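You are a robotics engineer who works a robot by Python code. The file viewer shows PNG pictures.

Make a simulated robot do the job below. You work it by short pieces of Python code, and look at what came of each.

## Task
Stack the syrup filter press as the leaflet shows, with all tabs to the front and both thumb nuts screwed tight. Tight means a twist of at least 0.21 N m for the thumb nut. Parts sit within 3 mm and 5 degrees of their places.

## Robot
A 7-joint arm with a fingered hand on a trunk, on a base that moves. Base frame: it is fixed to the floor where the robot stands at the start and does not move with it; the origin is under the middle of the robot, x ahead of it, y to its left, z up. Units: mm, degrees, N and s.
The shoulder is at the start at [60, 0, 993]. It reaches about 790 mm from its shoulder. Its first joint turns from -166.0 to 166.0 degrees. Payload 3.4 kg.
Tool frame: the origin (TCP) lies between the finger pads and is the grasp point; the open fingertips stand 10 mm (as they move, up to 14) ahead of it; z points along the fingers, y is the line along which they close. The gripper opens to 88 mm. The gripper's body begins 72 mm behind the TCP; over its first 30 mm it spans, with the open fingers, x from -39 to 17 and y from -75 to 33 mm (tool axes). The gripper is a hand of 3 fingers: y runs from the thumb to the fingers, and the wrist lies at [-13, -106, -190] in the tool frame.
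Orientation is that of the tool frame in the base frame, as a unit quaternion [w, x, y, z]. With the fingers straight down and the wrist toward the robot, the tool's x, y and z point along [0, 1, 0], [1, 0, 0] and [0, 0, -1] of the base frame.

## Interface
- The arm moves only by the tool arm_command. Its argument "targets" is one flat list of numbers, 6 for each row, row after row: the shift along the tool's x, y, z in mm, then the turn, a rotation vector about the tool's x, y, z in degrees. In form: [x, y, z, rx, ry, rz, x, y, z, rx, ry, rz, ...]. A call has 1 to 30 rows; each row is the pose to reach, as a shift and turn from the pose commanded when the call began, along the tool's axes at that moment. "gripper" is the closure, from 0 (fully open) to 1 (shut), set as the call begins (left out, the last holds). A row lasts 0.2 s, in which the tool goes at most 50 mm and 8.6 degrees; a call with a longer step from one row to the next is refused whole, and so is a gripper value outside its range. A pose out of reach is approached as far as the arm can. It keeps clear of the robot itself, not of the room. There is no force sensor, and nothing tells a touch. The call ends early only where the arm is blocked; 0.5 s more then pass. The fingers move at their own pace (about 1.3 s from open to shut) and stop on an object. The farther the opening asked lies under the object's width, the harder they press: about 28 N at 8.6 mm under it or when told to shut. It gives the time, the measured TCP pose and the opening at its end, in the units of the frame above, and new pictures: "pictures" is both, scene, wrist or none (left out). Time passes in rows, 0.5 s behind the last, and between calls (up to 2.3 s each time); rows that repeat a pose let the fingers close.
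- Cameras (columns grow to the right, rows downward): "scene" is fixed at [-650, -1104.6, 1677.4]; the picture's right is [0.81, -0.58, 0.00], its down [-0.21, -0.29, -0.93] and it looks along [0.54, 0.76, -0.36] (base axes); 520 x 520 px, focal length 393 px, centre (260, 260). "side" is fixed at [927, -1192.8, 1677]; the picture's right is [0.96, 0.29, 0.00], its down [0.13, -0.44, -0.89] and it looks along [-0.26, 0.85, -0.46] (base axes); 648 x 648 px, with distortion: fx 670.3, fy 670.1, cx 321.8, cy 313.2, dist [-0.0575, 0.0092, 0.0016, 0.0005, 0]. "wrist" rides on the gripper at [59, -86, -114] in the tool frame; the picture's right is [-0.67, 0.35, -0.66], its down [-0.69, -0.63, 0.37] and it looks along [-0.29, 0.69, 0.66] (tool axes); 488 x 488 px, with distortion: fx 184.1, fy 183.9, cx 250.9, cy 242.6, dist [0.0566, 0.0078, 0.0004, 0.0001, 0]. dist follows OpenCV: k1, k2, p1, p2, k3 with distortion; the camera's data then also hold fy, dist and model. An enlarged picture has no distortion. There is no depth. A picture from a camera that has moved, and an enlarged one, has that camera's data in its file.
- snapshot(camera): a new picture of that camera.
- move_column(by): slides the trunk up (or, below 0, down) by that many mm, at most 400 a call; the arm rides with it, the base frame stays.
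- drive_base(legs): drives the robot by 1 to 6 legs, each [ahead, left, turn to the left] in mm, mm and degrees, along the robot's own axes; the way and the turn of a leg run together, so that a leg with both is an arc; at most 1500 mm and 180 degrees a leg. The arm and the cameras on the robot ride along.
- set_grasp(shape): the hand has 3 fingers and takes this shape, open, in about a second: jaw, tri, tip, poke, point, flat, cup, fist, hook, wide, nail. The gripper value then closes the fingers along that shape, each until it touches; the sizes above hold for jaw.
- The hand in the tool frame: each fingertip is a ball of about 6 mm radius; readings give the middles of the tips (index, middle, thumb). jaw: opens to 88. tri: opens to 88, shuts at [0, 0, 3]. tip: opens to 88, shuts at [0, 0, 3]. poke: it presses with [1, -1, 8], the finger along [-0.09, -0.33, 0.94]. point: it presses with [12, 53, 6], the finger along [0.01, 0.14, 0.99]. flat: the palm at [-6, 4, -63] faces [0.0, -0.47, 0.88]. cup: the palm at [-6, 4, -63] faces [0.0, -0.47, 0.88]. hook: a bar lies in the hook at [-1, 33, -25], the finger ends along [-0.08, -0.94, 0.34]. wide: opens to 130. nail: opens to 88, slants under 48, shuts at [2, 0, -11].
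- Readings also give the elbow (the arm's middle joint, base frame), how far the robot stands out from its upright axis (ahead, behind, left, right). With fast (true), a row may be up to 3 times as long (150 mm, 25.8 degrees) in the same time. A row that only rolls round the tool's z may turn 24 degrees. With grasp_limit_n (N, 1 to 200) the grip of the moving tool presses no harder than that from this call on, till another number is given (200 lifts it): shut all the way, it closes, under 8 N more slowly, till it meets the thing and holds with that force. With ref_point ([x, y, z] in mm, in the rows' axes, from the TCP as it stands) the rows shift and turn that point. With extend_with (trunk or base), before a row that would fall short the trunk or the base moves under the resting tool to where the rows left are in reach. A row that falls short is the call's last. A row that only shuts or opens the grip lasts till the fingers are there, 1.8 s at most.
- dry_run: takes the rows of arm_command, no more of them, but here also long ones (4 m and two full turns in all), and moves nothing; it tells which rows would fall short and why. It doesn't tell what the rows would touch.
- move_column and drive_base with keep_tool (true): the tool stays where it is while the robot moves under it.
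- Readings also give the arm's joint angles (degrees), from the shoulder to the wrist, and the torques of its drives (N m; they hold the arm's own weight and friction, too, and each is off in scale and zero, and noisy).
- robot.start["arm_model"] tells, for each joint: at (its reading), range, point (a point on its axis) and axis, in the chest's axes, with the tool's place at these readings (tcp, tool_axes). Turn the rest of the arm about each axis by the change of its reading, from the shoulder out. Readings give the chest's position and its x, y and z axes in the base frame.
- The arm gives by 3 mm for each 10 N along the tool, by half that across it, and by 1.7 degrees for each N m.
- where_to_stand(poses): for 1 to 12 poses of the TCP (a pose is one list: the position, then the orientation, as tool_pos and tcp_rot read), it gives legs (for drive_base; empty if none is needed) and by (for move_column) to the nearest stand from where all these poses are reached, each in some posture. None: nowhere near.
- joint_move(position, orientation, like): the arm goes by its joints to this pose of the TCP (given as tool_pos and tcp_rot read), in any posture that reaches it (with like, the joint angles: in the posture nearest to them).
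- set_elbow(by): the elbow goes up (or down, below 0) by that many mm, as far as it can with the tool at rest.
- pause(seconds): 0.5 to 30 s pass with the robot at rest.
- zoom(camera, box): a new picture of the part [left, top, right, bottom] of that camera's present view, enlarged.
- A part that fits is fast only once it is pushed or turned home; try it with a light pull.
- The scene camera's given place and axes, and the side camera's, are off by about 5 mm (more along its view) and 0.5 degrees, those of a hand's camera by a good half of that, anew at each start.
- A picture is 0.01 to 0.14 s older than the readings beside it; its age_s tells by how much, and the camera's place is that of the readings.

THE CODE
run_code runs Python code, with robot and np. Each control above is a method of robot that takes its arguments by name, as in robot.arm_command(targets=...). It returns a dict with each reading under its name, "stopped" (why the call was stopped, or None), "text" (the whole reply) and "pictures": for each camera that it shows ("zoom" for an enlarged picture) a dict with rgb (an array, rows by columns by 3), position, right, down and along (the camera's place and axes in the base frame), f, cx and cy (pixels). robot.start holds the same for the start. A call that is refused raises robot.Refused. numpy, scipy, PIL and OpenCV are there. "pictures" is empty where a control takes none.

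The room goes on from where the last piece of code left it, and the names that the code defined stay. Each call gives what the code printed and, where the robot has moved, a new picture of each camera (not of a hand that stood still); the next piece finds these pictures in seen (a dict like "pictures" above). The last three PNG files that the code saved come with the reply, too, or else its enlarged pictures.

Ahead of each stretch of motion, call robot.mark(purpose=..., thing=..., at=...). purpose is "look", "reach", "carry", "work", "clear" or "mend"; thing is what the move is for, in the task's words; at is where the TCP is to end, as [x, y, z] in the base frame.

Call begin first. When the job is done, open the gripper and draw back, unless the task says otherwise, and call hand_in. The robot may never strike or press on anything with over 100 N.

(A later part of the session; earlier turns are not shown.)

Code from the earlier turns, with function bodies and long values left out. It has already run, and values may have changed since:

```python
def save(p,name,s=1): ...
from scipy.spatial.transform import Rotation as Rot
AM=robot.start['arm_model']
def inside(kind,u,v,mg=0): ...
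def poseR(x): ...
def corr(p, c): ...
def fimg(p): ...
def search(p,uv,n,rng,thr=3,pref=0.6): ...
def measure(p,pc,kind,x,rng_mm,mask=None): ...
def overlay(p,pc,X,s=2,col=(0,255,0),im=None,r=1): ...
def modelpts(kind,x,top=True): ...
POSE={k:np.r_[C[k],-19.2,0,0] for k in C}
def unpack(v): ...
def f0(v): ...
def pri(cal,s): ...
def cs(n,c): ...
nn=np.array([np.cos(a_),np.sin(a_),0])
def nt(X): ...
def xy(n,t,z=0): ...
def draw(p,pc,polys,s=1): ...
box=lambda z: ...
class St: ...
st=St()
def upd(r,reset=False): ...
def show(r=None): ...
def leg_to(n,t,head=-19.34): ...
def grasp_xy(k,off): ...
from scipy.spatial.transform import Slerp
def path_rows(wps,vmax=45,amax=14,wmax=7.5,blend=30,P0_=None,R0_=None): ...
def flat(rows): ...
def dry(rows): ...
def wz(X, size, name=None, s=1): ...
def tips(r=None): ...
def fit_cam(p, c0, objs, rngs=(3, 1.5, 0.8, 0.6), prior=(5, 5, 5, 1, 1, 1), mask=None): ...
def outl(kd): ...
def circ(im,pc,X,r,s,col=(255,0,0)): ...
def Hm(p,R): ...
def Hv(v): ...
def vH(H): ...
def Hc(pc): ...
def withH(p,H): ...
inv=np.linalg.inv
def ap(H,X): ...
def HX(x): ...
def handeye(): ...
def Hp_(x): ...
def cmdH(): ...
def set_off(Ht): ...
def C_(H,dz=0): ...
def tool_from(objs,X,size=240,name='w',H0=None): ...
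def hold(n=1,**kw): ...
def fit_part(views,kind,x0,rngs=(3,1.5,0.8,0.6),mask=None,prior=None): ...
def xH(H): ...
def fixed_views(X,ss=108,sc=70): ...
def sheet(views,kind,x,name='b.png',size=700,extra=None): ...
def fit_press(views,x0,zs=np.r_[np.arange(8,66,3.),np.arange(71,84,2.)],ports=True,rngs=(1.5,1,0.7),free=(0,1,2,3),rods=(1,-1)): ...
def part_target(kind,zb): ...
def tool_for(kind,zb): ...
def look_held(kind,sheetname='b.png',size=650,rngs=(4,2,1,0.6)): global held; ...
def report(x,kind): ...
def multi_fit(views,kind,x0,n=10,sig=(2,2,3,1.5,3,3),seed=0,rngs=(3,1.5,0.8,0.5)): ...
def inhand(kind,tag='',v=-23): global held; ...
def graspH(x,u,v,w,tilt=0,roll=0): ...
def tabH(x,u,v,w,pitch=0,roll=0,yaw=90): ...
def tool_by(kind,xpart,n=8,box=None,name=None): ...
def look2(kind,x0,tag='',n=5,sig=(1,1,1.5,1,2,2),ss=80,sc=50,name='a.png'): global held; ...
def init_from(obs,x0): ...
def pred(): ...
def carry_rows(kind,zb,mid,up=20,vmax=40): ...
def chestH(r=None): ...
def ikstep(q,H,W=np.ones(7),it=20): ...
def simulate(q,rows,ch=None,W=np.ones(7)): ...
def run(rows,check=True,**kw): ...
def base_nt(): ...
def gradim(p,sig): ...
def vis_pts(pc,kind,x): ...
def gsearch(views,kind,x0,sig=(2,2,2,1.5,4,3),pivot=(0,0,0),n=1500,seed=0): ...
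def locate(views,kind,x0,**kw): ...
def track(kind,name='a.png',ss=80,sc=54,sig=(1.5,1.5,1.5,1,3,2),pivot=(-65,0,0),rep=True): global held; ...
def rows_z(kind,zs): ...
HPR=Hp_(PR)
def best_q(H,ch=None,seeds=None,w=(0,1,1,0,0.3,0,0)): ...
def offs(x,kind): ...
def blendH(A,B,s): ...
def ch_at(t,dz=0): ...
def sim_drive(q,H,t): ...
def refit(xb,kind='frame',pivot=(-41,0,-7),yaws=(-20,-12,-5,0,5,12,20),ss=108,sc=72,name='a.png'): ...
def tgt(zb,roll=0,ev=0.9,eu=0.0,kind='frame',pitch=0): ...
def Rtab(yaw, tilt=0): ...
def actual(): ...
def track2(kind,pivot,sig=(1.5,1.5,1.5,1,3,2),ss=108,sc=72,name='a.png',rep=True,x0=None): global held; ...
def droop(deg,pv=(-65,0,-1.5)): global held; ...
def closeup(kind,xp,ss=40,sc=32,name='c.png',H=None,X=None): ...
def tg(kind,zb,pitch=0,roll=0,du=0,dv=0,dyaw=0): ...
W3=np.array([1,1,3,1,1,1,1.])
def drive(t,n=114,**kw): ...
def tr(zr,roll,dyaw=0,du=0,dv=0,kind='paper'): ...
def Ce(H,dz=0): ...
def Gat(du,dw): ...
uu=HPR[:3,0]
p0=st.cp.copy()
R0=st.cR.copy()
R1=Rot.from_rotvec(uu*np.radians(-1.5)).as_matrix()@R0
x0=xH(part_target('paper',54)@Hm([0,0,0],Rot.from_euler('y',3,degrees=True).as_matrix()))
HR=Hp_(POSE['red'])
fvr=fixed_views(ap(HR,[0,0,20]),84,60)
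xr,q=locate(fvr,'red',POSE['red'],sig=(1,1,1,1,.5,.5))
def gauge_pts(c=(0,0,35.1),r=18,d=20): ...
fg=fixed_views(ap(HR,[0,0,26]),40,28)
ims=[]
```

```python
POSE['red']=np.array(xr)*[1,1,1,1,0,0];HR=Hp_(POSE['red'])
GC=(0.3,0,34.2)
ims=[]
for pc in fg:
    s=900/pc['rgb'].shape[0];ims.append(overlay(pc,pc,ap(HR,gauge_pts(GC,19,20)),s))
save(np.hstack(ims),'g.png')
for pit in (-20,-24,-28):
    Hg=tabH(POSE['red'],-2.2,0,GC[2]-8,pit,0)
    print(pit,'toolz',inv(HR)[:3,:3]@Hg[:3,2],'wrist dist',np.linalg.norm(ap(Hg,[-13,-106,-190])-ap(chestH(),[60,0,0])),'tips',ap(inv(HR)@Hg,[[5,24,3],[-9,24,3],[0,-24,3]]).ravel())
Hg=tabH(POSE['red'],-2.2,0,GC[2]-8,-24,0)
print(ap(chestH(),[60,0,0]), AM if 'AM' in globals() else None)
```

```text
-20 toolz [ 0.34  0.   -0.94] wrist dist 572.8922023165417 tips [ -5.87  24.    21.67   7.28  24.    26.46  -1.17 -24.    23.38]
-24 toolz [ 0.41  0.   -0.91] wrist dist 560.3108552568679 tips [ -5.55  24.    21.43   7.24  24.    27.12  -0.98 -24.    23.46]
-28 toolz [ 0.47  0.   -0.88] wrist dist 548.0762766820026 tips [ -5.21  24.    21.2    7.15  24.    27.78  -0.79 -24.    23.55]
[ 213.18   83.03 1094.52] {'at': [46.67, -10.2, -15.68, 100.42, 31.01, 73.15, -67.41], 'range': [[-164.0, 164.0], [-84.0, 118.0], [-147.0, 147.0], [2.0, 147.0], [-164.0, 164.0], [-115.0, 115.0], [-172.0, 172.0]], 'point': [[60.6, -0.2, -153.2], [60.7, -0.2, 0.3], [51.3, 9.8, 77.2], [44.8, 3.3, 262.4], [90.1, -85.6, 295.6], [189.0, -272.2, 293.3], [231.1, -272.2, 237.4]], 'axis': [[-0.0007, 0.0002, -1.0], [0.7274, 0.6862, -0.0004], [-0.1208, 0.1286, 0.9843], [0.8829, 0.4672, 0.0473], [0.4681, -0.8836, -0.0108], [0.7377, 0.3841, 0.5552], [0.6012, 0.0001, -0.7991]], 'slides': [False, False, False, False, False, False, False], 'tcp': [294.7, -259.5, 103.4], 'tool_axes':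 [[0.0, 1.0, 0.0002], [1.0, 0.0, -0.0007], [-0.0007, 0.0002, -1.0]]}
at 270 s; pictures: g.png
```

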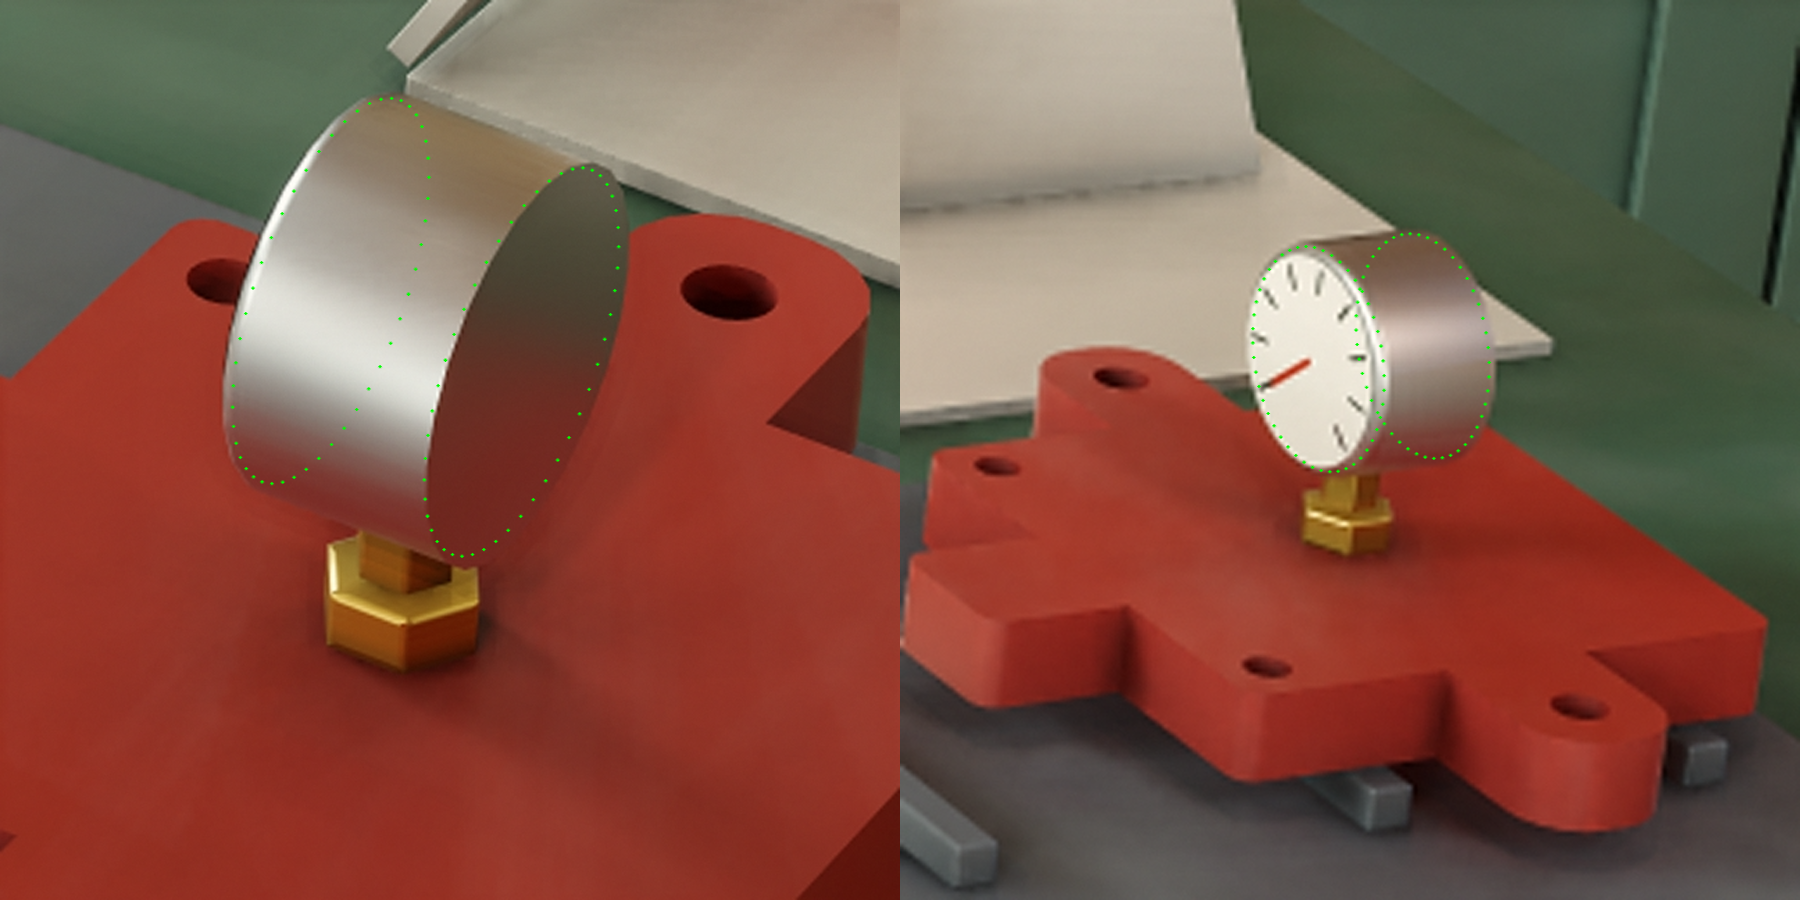

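```python
GC=(0.3,0,33.9)
Hg=tabH(POSE['red'],-2.8,0,GC[2]-8,-27,0)
Hpre=Hg@Hm([0,0,-42],np.eye(3))
p0=st.cp.copy();R0=st.cR.copy()
def Rmix(Ra,Rb,f): return Slerp([0,1],Rot.from_matrix([Ra,Rb]))(f).as_matrix()
Rg=Hg[:3,:3]
wps=[(p0-uu*14+[0,0,16],R0),(xy(470,520,1015),Rmix(R0,Rg,0.2)),(xy(610,290,1010),Rmix(R0,Rg,0.7)),C_(Hpre),C_(Hg@Hm([0,0,-6],np.eye(3)))]
rows=[(p0-uu*1.5,R0)]+path_rows(wps,vmax=45,amax=10,blend=40,P0_=p0-uu*1.5)
print(len(rows));dry(rows)
print(simulate(st.r['joint angles'],rows,W=W3)[::2].round(0))
for p,R in rows[::2]: print(nt(p-st.dp),ap(inv(HPR),p-st.dp))
```

```text
19
every row is in reach
fingertips at the last pose, as now bent (base frame): [[807.0, -73.0, 919.0], [819.0, -77.0, 926.0], [800.0, -106.0, 922.0]]
[[ -31.   34.   31.   96.  -27.   18.   -4.    0.]
 [ -30.   30.   33.   98.  -25.   19.   -4.    0.]
 [ -13.   21.   42.  108.  -11.   19.  -24.    0.]
 [  12.   16.   55.  115.   11.   20.  -56.    0.]
 [  33.   17.   63.  116.   22.   23.  -82.    0.]
 [  45.   24.   64.  113.   21.   29.  -96.    0.]
 [  44.   37.   58.  101.   10.   34. -101.    0.]
 [  39.   52.   53.   80.    1.   41. -105.    0.]
 [  32.   65.   51.   59.   -4.   49. -109.    0.]
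 [  29.   70.   50.   52.   -5.   51. -111.    0.]]
[456.34 606.63 958.3 ] [-69.48   0.98  59.9 ]
[446.61 601.62 977.82] [-77.84  -6.07  79.43]
[ 465.42  542.12 1004.62] [-46.23 -59.88 106.23]
[ 503.77  466.77 1015.1 ] [   7.96 -124.78  116.7 ]
[ 549.27  392.03 1013.47] [  68.97 -187.49  115.08]
[ 594.8   317.35 1011.81] [ 130.02 -250.13  113.41]
[655.14 259.27 997.52] [ 201.79 -293.3    99.13]
[725.4  212.31 974.79] [ 280.75 -323.4    76.39]
[777.05 180.39 951.7 ] [ 338.22 -343.01   53.31]
[790.9  179.46 926.8 ] [ 351.93 -340.82   28.41]
at 270 s; pictures: scene, wrist, side
```

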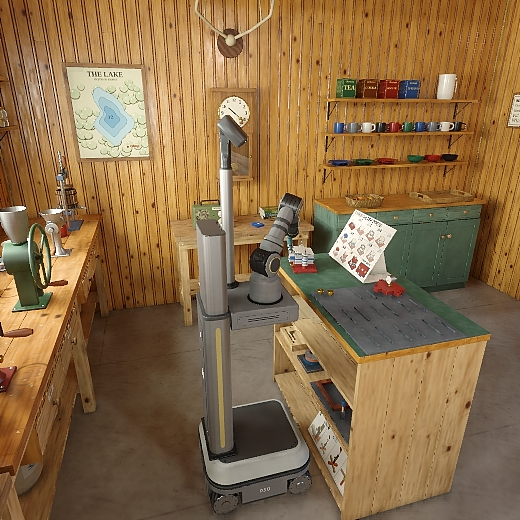

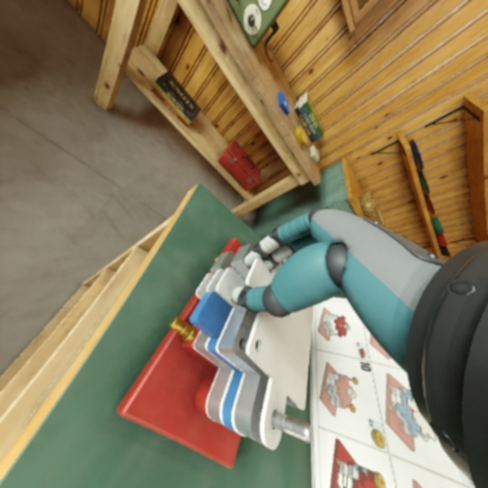

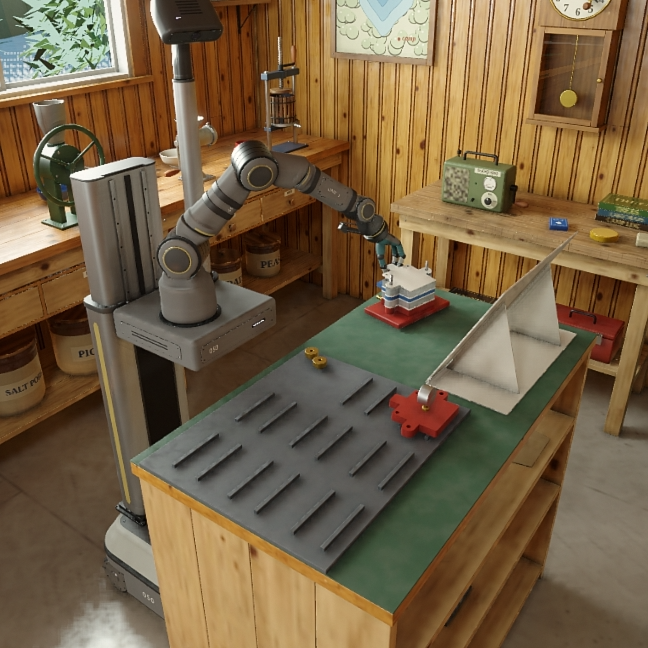

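```python
pe=p0-uu*10+[0,0,24]
robot.mark(purpose='clear',thing='filter paper 4',at=[float(v) for v in pe])
run([(p0-uu*1,R0),(p0-uu*3+[0,0,2],R0),(p0-uu*7+[0,0,12],R0),(pe,R0)],gripper=0.27);show()
x0=xH(part_target('paper',51))
fv=fixed_views(x0[:3],108,72);x,q=locate(fv,'paper',x0,sig=(1,1,2,1,2,2));print(x,q);report(x,'paper');sheet(fv,'paper',x,'a.png',900)
```

```text
{'stopped': None, 'clock': 271.4, 'tool_pos': [623.3, 429.0, 981.7], 'grip_width': 66.9, 'fingertips': [[4.6, 39.3, 3.4], [-9.5, 37.9, 2.8], [0.3, -39.2, 2.1]], 'joint angles': [-30.3, 31.6, 33.6, 95.4, -24.5, 21.0, -4.5], 'joint torques': [1.16, -11.13, 1.94, -5.11, 0.14, -0.4, -0.06], 'robot x, y, heading': [158.7, 98.4, -19.5], 'trunk travel left (down, up)': [-568.0, 22.0]}
 err pos [ 0.9  -0.11  0.6 ] rot [0.1  0.15 0.05]
[689.6  383.74 952.08 -32.31  -0.04   0.01] [(210, 219), (166, 202)]
underside holes off the rods: L [-0.2   0.22 50.65] R [-0.4   0.22 50.61] ypr [-0.08 -0.04  0.01]
at 271 s; pictures: scene, wrist, side, a.png
```

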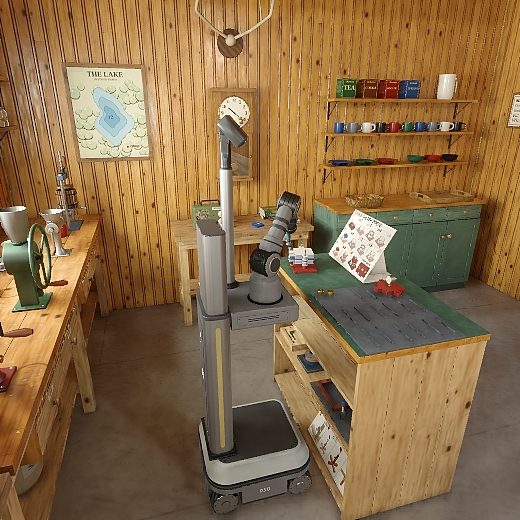

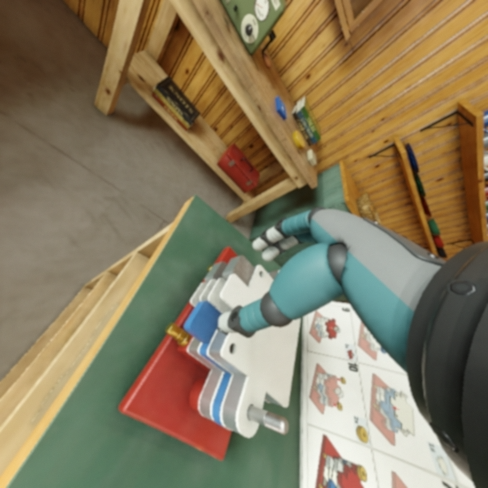

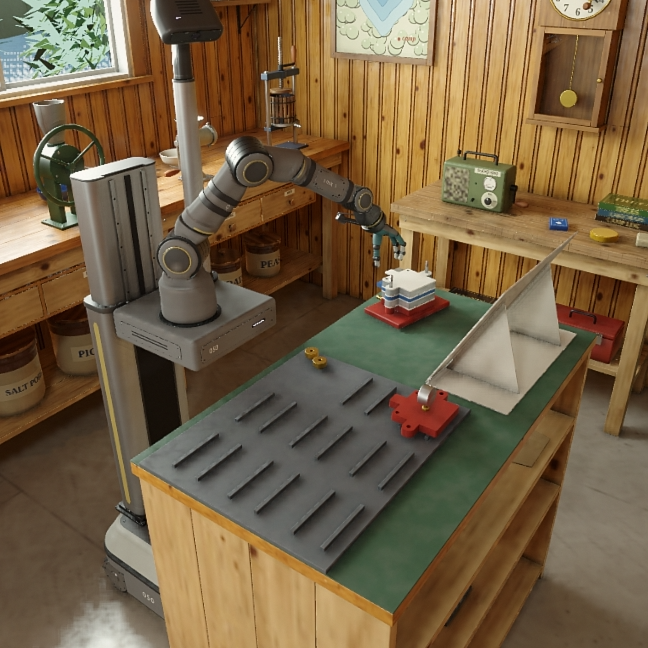

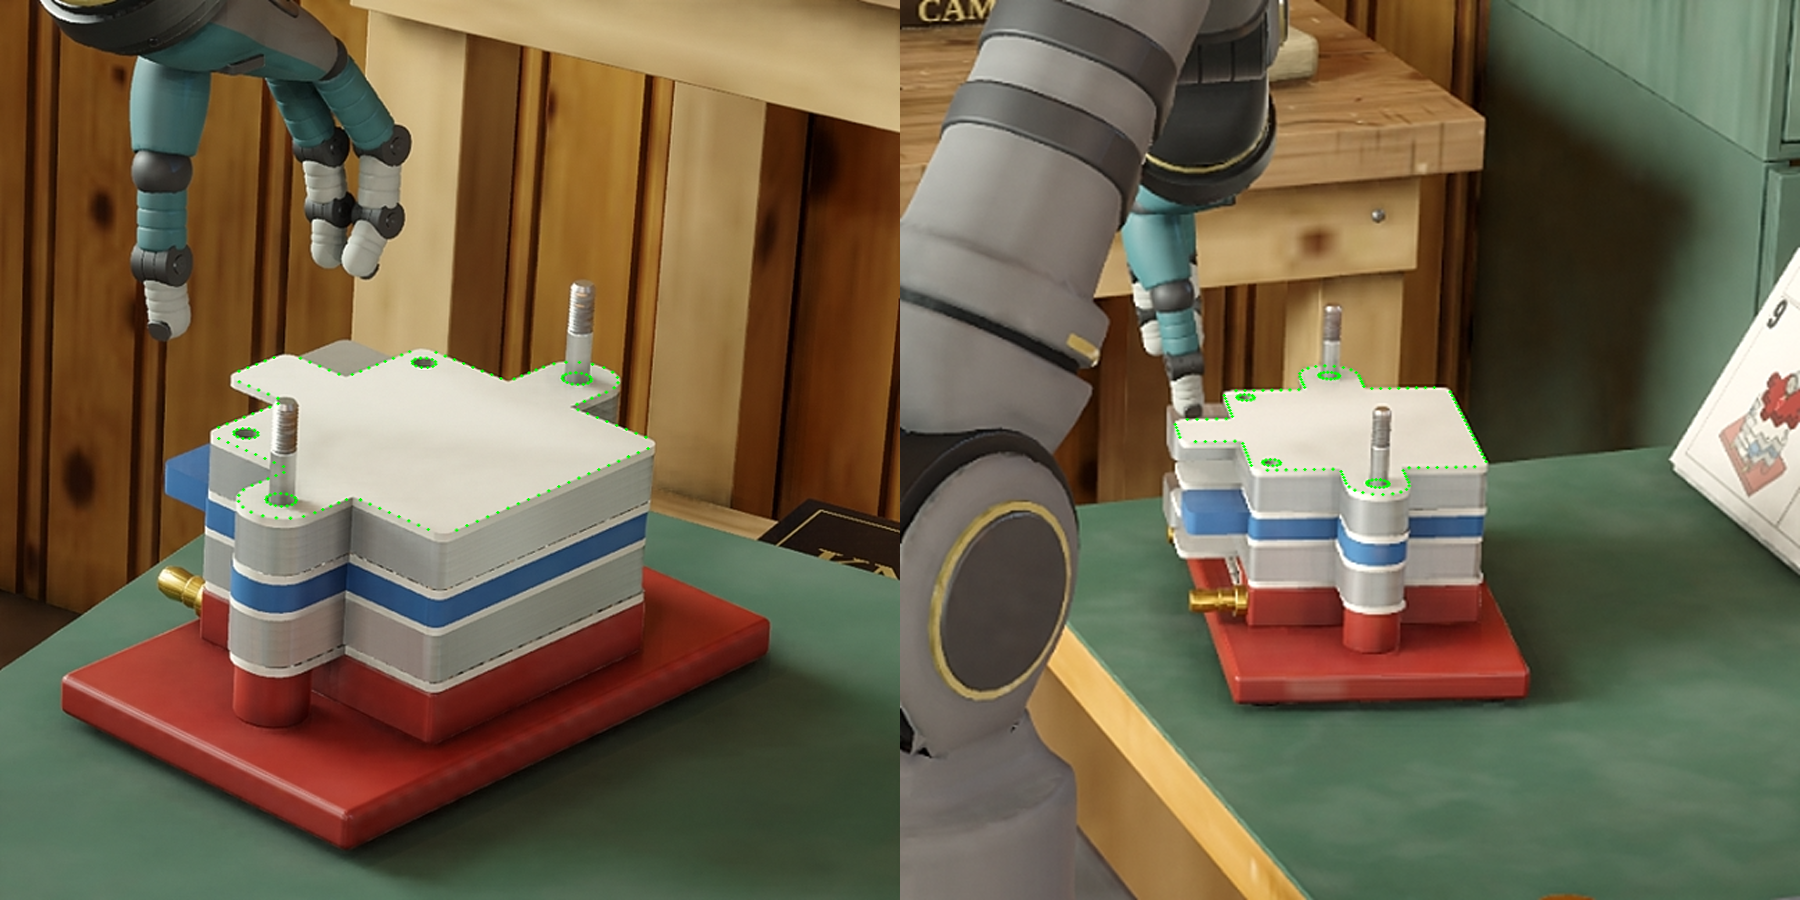

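```python
robot.mark(purpose='reach',thing='red cover',at=[float(v) for v in C_(Hg)[0]])
wps=[(xy(462,540,1012),Rmix(R0,Rg,0.15)),(xy(610,290,1010),Rmix(R0,Rg,0.7)),C_(Hpre),C_(Hg@Hm([0,0,-3],np.eye(3)))]
rows=path_rows(wps,vmax=45,amax=11,blend=40)
for p,R in rows[:5]: print(ap(inv(HPR),p-st.dp))
run(rows);show()
print(ap(inv(HR),tips()-st.dp), xH(inv(HR)@actual()))
fv=closeup('red',POSE['red'],50,36,'c.png',X=ap(HR,[0,0,30]))
```

```text
[-73.61  -7.89  88.09]
[-64.87 -25.63  96.47]
[-50.67 -51.85 107.49]
[-26.12 -84.81 114.28]
[   3.89 -116.75  114.31]
{'stopped': None, 'clock': 275.7, 'tool_pos': [806.4, -90.2, 922.4], 'grip_width': 66.9, 'fingertips': [[5.2, 37.2, 3.3], [-9.5, 37.9, 2.8], [0.3, -39.2, 2.1]], 'joint angles': [32.1, 77.2, 64.7, 50.2, -24.0, 53.1, -103.3], 'joint torques': [0.34, -15.3, 3.6, -3.28, 0.5, -0.15, 0.08], 'robot x, y, heading': [158.7, 98.4, -19.5], 'trunk travel left (down, up)': [-568.0, 22.0]}
 err pos [ 1.32 -0.45 -0.53] rot [0.17 0.22 0.06]
[[ -5.97  37.21  22.81]
 [  6.93  37.92  29.87]
 [ -2.05 -39.19  25.97]] [  -2.77    0.01   28.04 -179.98   26.73  179.91]
at 276 s; pictures: scene, wrist, side, c.png
```

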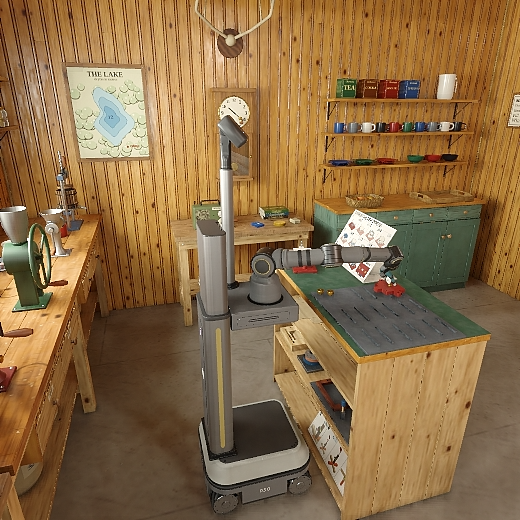

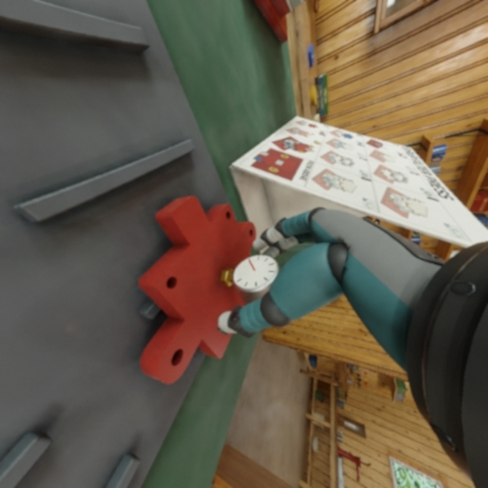

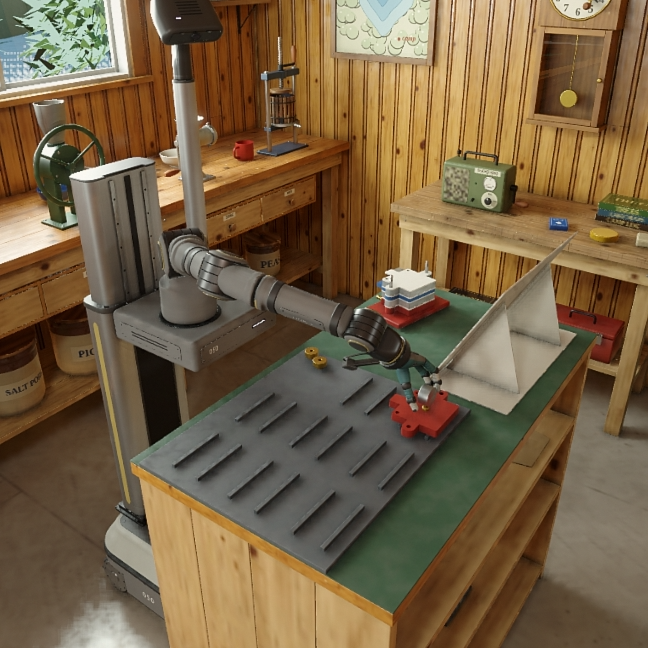

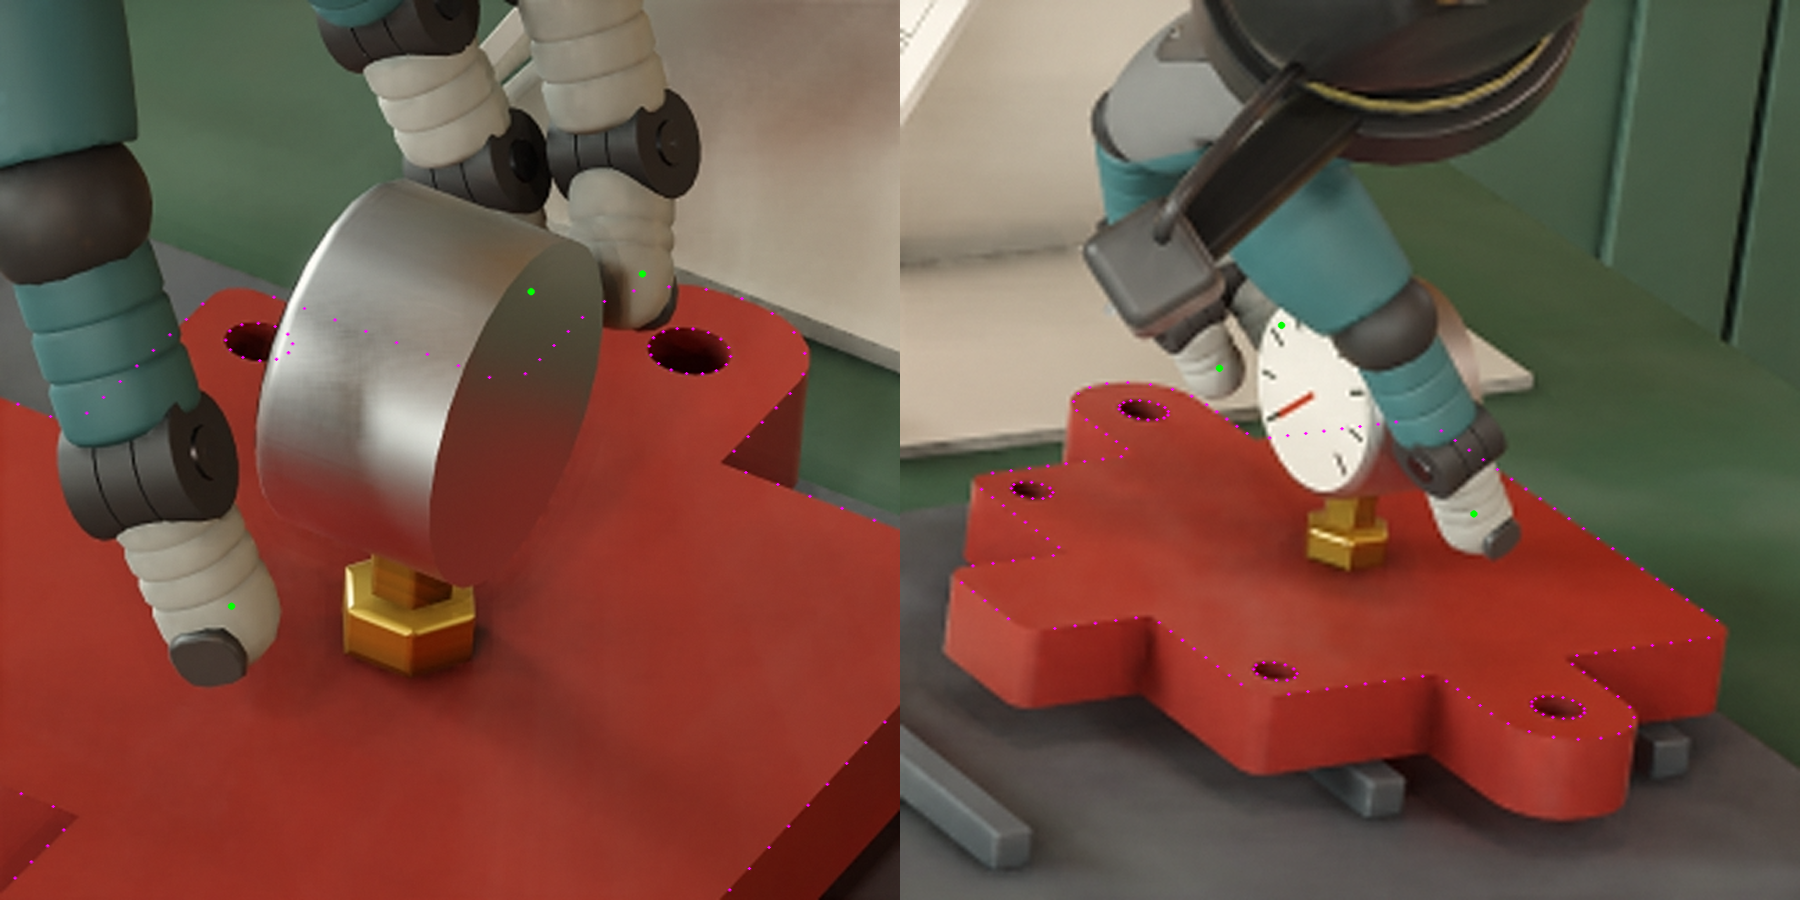

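```python
Ht,pc=tool_by('red',POSE['red'],box=[110,170,340,400],name='w.png')
print(xH(inv(HR)@Ht), ap(inv(HR)@Ht,st.r['fingertips']))
print('dp',st.p-Ht[:3,3])
im=overlay(pc,pc,modelpts('red',POSE['red']),2);overlay(pc,pc,ap(HR,gauge_pts(GC,20,20)),2,(255,0,255),im);save(im,'w.png')
fv=closeup('red',POSE['red'],50,36,'c.png',H=Ht,X=ap(HR,[0,0,30]))
```

```text
fit [(151, 165)] offset [-1.09  4.93 -0.56] [-0.25 -0.25 -0.22]
[  -4.39   -1.8    27.93 -179.86   26.69  179.83] [[ -7.7   35.4   22.74]
 [  5.21  36.13  29.8 ]
 [ -3.56 -41.    25.82]]
dp [ 0.23  4.47 -1.09]
at 276 s; pictures: w.png, c.png
```

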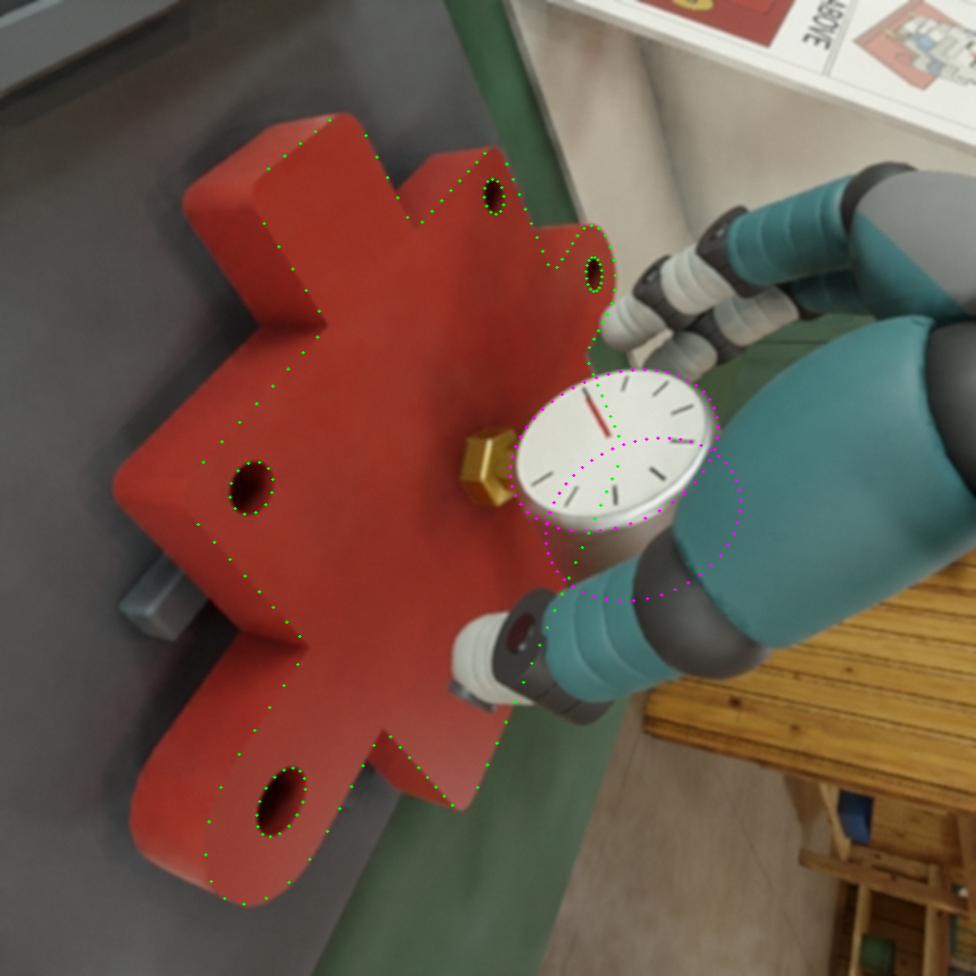

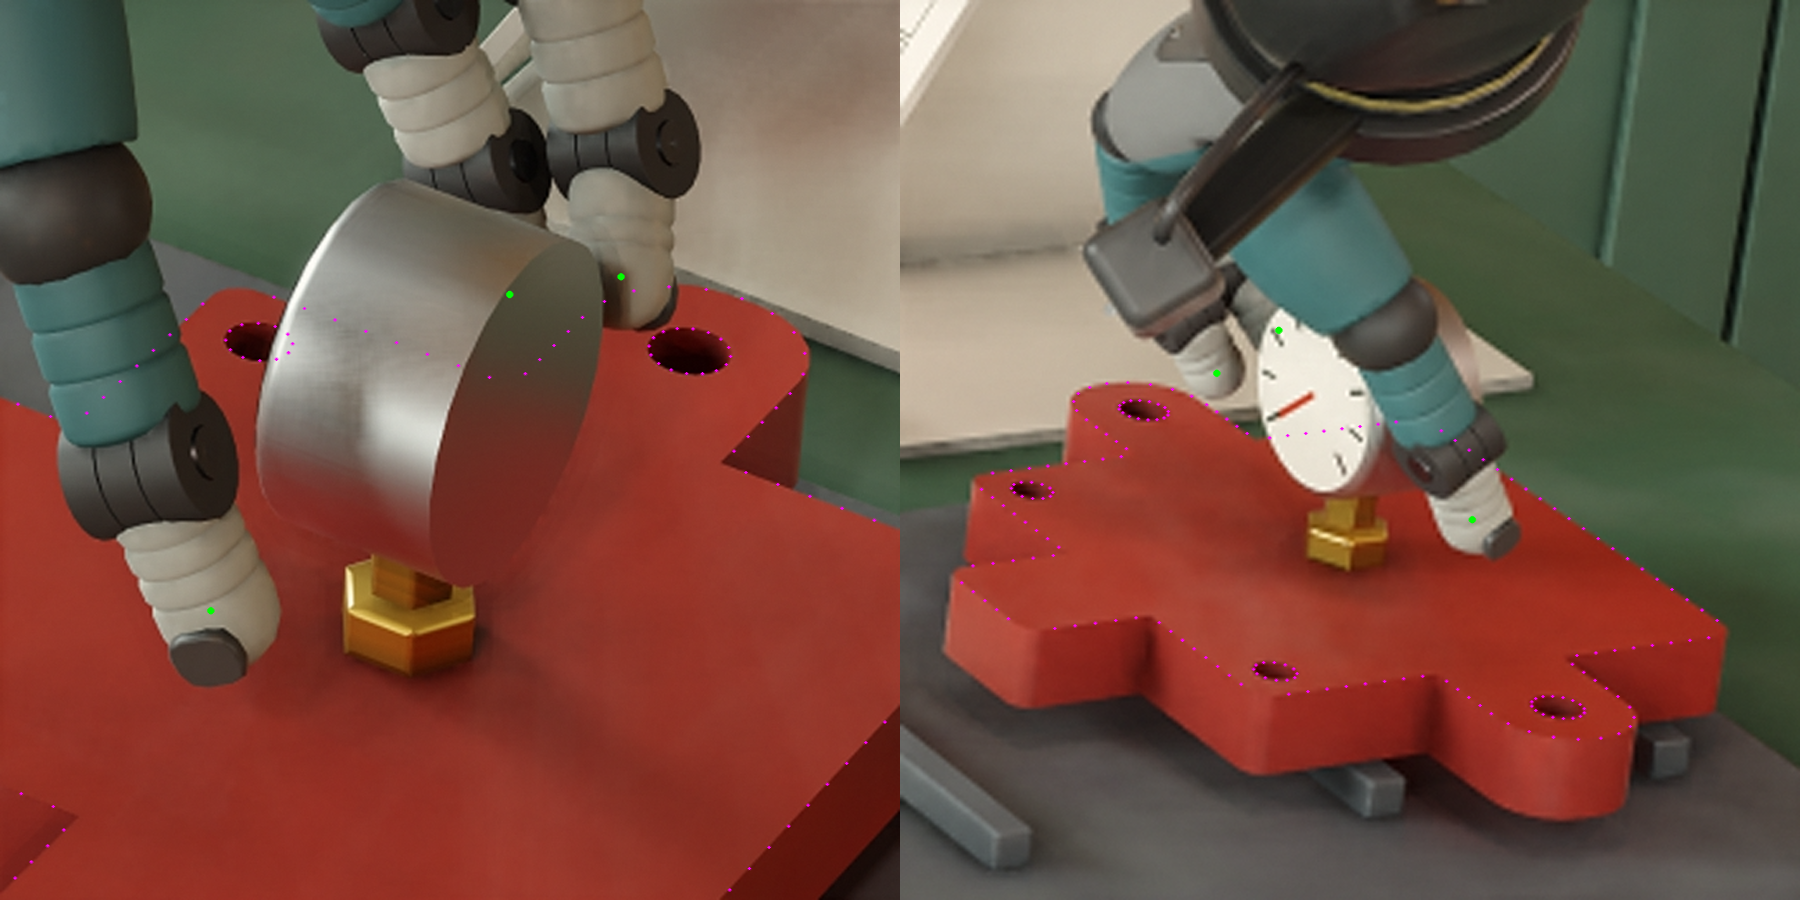

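```python
dp_press=st.dp.copy()
st.dp=np.array([-0.35,4.6,-1.1])
p1=st.cp+HR[:3,:3]@[0.9,2.3,-2.0]
run([(p1,st.cR.copy())],gripper=0.46);show()
print(ap(inv(HR),tips()-st.dp), xH(inv(HR)@actual()))
hold(2,gripper=0.72,grasp_limit_n=16);show()
print(ap(inv(HR),tips()-st.dp), xH(inv(HR)@actual()))
held=inv(actual())@HR
x,fv=track2('red',(0,0,26),name=None,rep=False,ss=84,sc=60)
fv=closeup('red',x,50,36,'c.png',X=ap(HR,[0,0,30]))
```

```text
{'stopped': None, 'clock': 276.5, 'tool_pos': [807.4, -88.8, 919.5], 'grip_width': 49.6, 'fingertips': [[5.2, 30.8, 3.0], [-9.4, 30.7, 2.5], [0.3, -31.5, 1.2]], 'joint angles': [31.6, 77.4, 64.6, 49.8, -24.1, 52.9, -103.2], 'joint torques': [0.79, -14.65, 3.43, -2.94, 0.47, -0.21, -0.01], 'robot x, y, heading': [158.7, 98.4, -19.5], 'trunk travel left (down, up)': [-568.0, 22.0]}
 err pos [ 0.7  -0.93 -1.43] rot [0.17 0.22 0.06]
[[ -6.65  30.72  20.07]
 [  6.16  30.63  27.08]
 [ -3.02 -31.58  23.79]] [  -3.32   -0.08   25.04 -179.98   26.73  179.91]
{'stopped': None, 'clock': 277.8, 'tool_pos': [808.0, -87.9, 919.1], 'grip_width': 29.4, 'fingertips': [[4.7, 18.0, 2.4], [-9.5, 20.7, 3.0], [-0.4, -23.9, 2.4]], 'joint angles': [31.4, 77.5, 64.6, 49.5, -24.1, 53.0, -103.4], 'joint torques': [0.77, -16.14, 4.13, -3.5, 0.71, -0.56, -0.06], 'robot x, y, heading': [158.7, 98.4, -19.5], 'trunk travel left (down, up)': [-568.0, 22.0]}
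 err pos [ 1.3  -0.03 -1.83] rot [0.14 0.23 0.17]
[[ -6.23  18.96  20.4 ]
 [  6.72  21.7   26.26]
 [ -1.54 -22.93  22.65]] [  -3.05    0.97   24.64 -179.85   26.74  179.94]
277.8 part [811.12 -94.46 895.54 -19.74  -0.    -0.  ] vs expected [ 0.21 -0.04 -0.01 -0.4  -0.   -0.  ] [(186, 201), (183, 194)] tips [ -6.57  18.88  20.42   6.36  21.7   26.27  -1.59 -22.97  22.67]
at 278 s; pictures: scene, wrist, side, c.png
```

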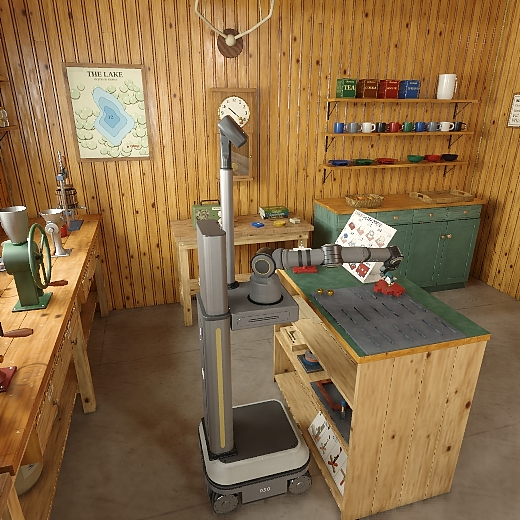

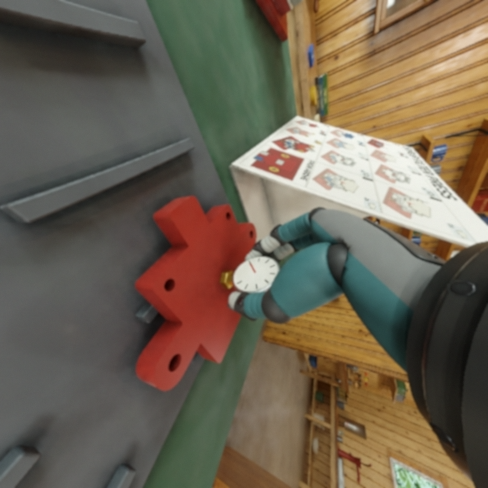

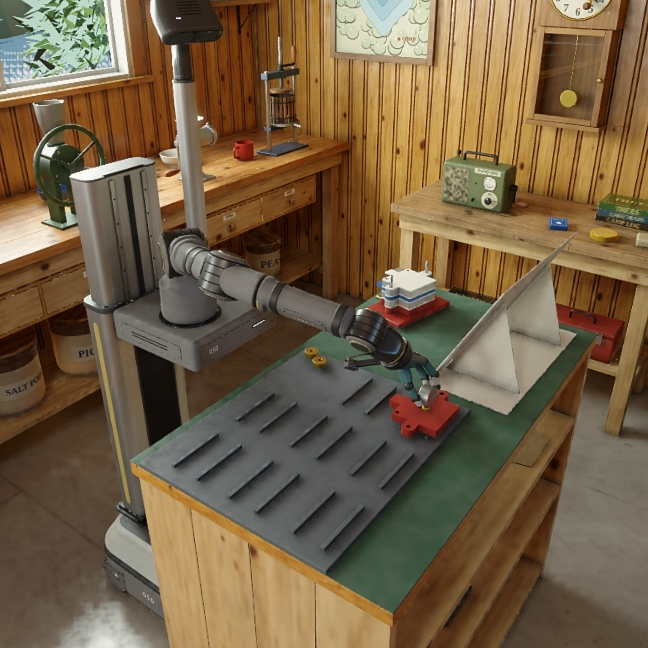

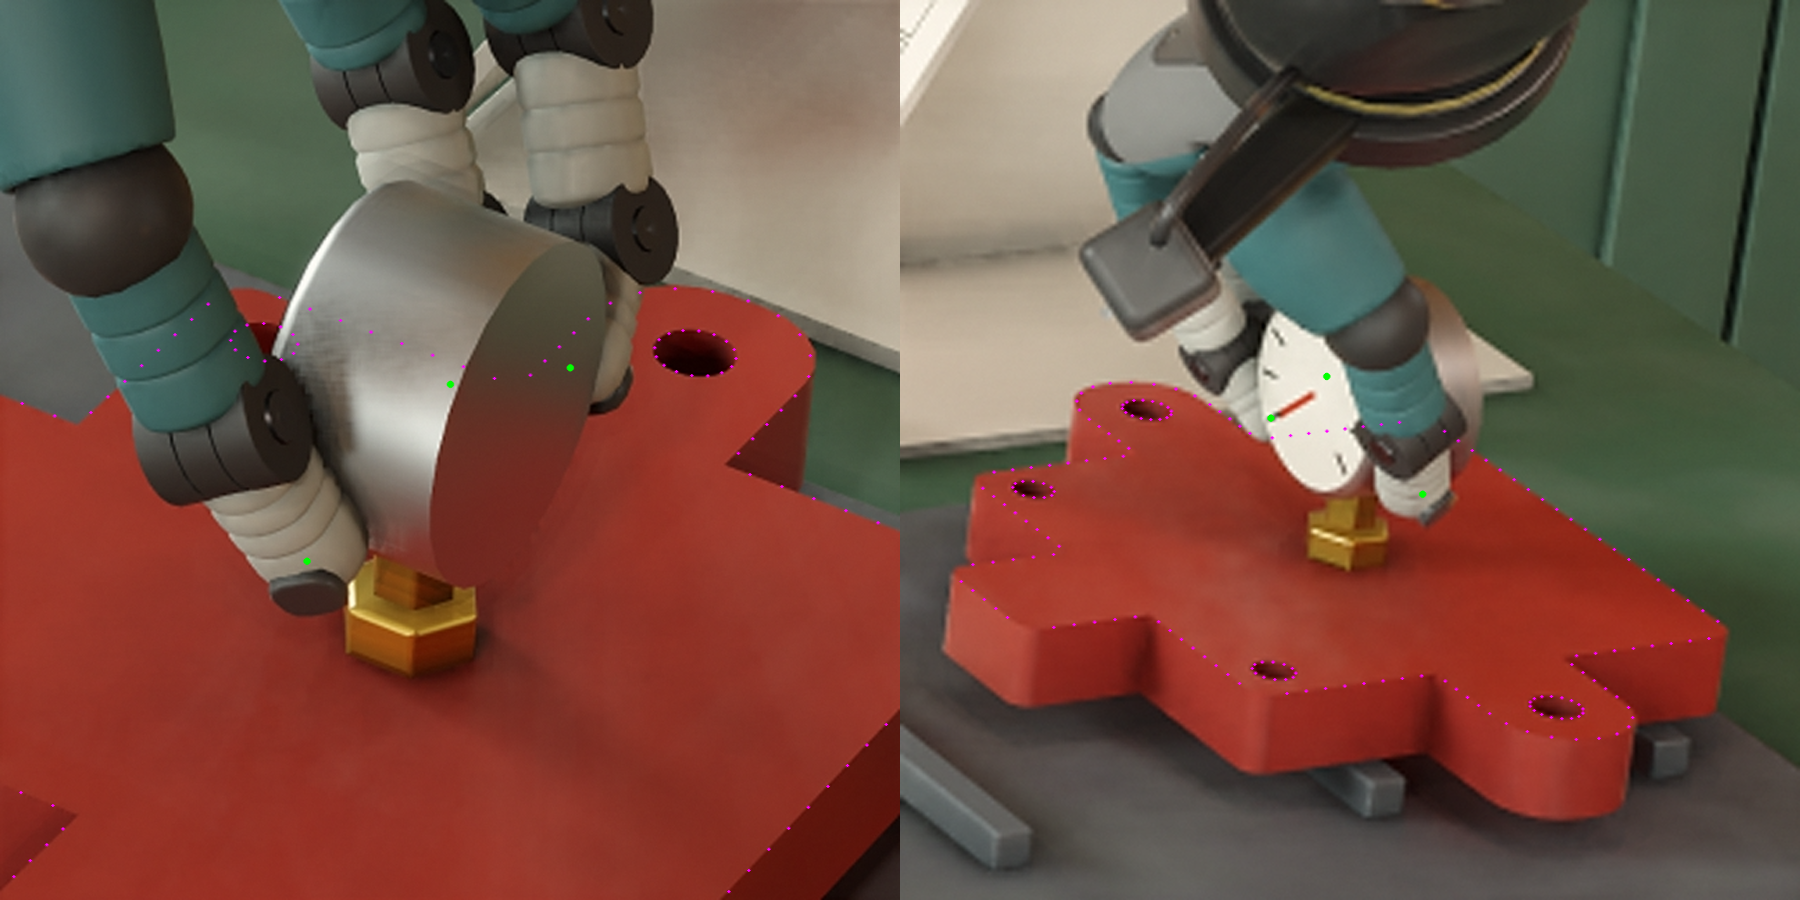

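```python
robot.mark(purpose='carry',thing='red cover',at=[float(v) for v in C_(tool_for('red',54))[0]])
p0=st.cp.copy();R0=st.cR.copy()
run([(p0+[0,0,z]-nn*b,R0) for z,b in ((4,0),(11,1),(19,4),(24,7))]);show()
x,fv=track2('red',(0,0,26),sig=(1.5,1.5,1.5,3,3,3),ss=100,sc=66,rep=False)
```

```text
{'stopped': None, 'clock': 279.0, 'tool_pos': [800.9, -86.1, 943.8], 'grip_width': 29.1, 'fingertips': [[4.7, 18.0, 2.4], [-9.1, 21.5, 3.6], [1.3, -22.9, 2.0]], 'joint angles': [33.7, 73.6, 65.1, 53.8, -23.4, 53.0, -101.1], 'joint torques': [0.83, -17.6, 5.09, -4.04, 1.06, -0.55, 0.0], 'robot x, y, heading': [158.7, 98.4, -19.5], 'trunk travel left (down, up)': [-568.0, 22.0]}
 err pos [ 0.81 -0.54 -1.13] rot [0.17 0.22 0.06]
279.0 part [804.22 -91.82 919.69 -19.91   0.28  -0.79] vs expected [ 0.2   0.83 -0.56 -0.06  0.28 -0.81] [(167, 186), (193, 200)] tips [ -6.59  17.73  21.19   6.21  21.29  26.45  -3.29 -23.16  22.48]
at 279 s; pictures: scene, wrist, side, a.png
```

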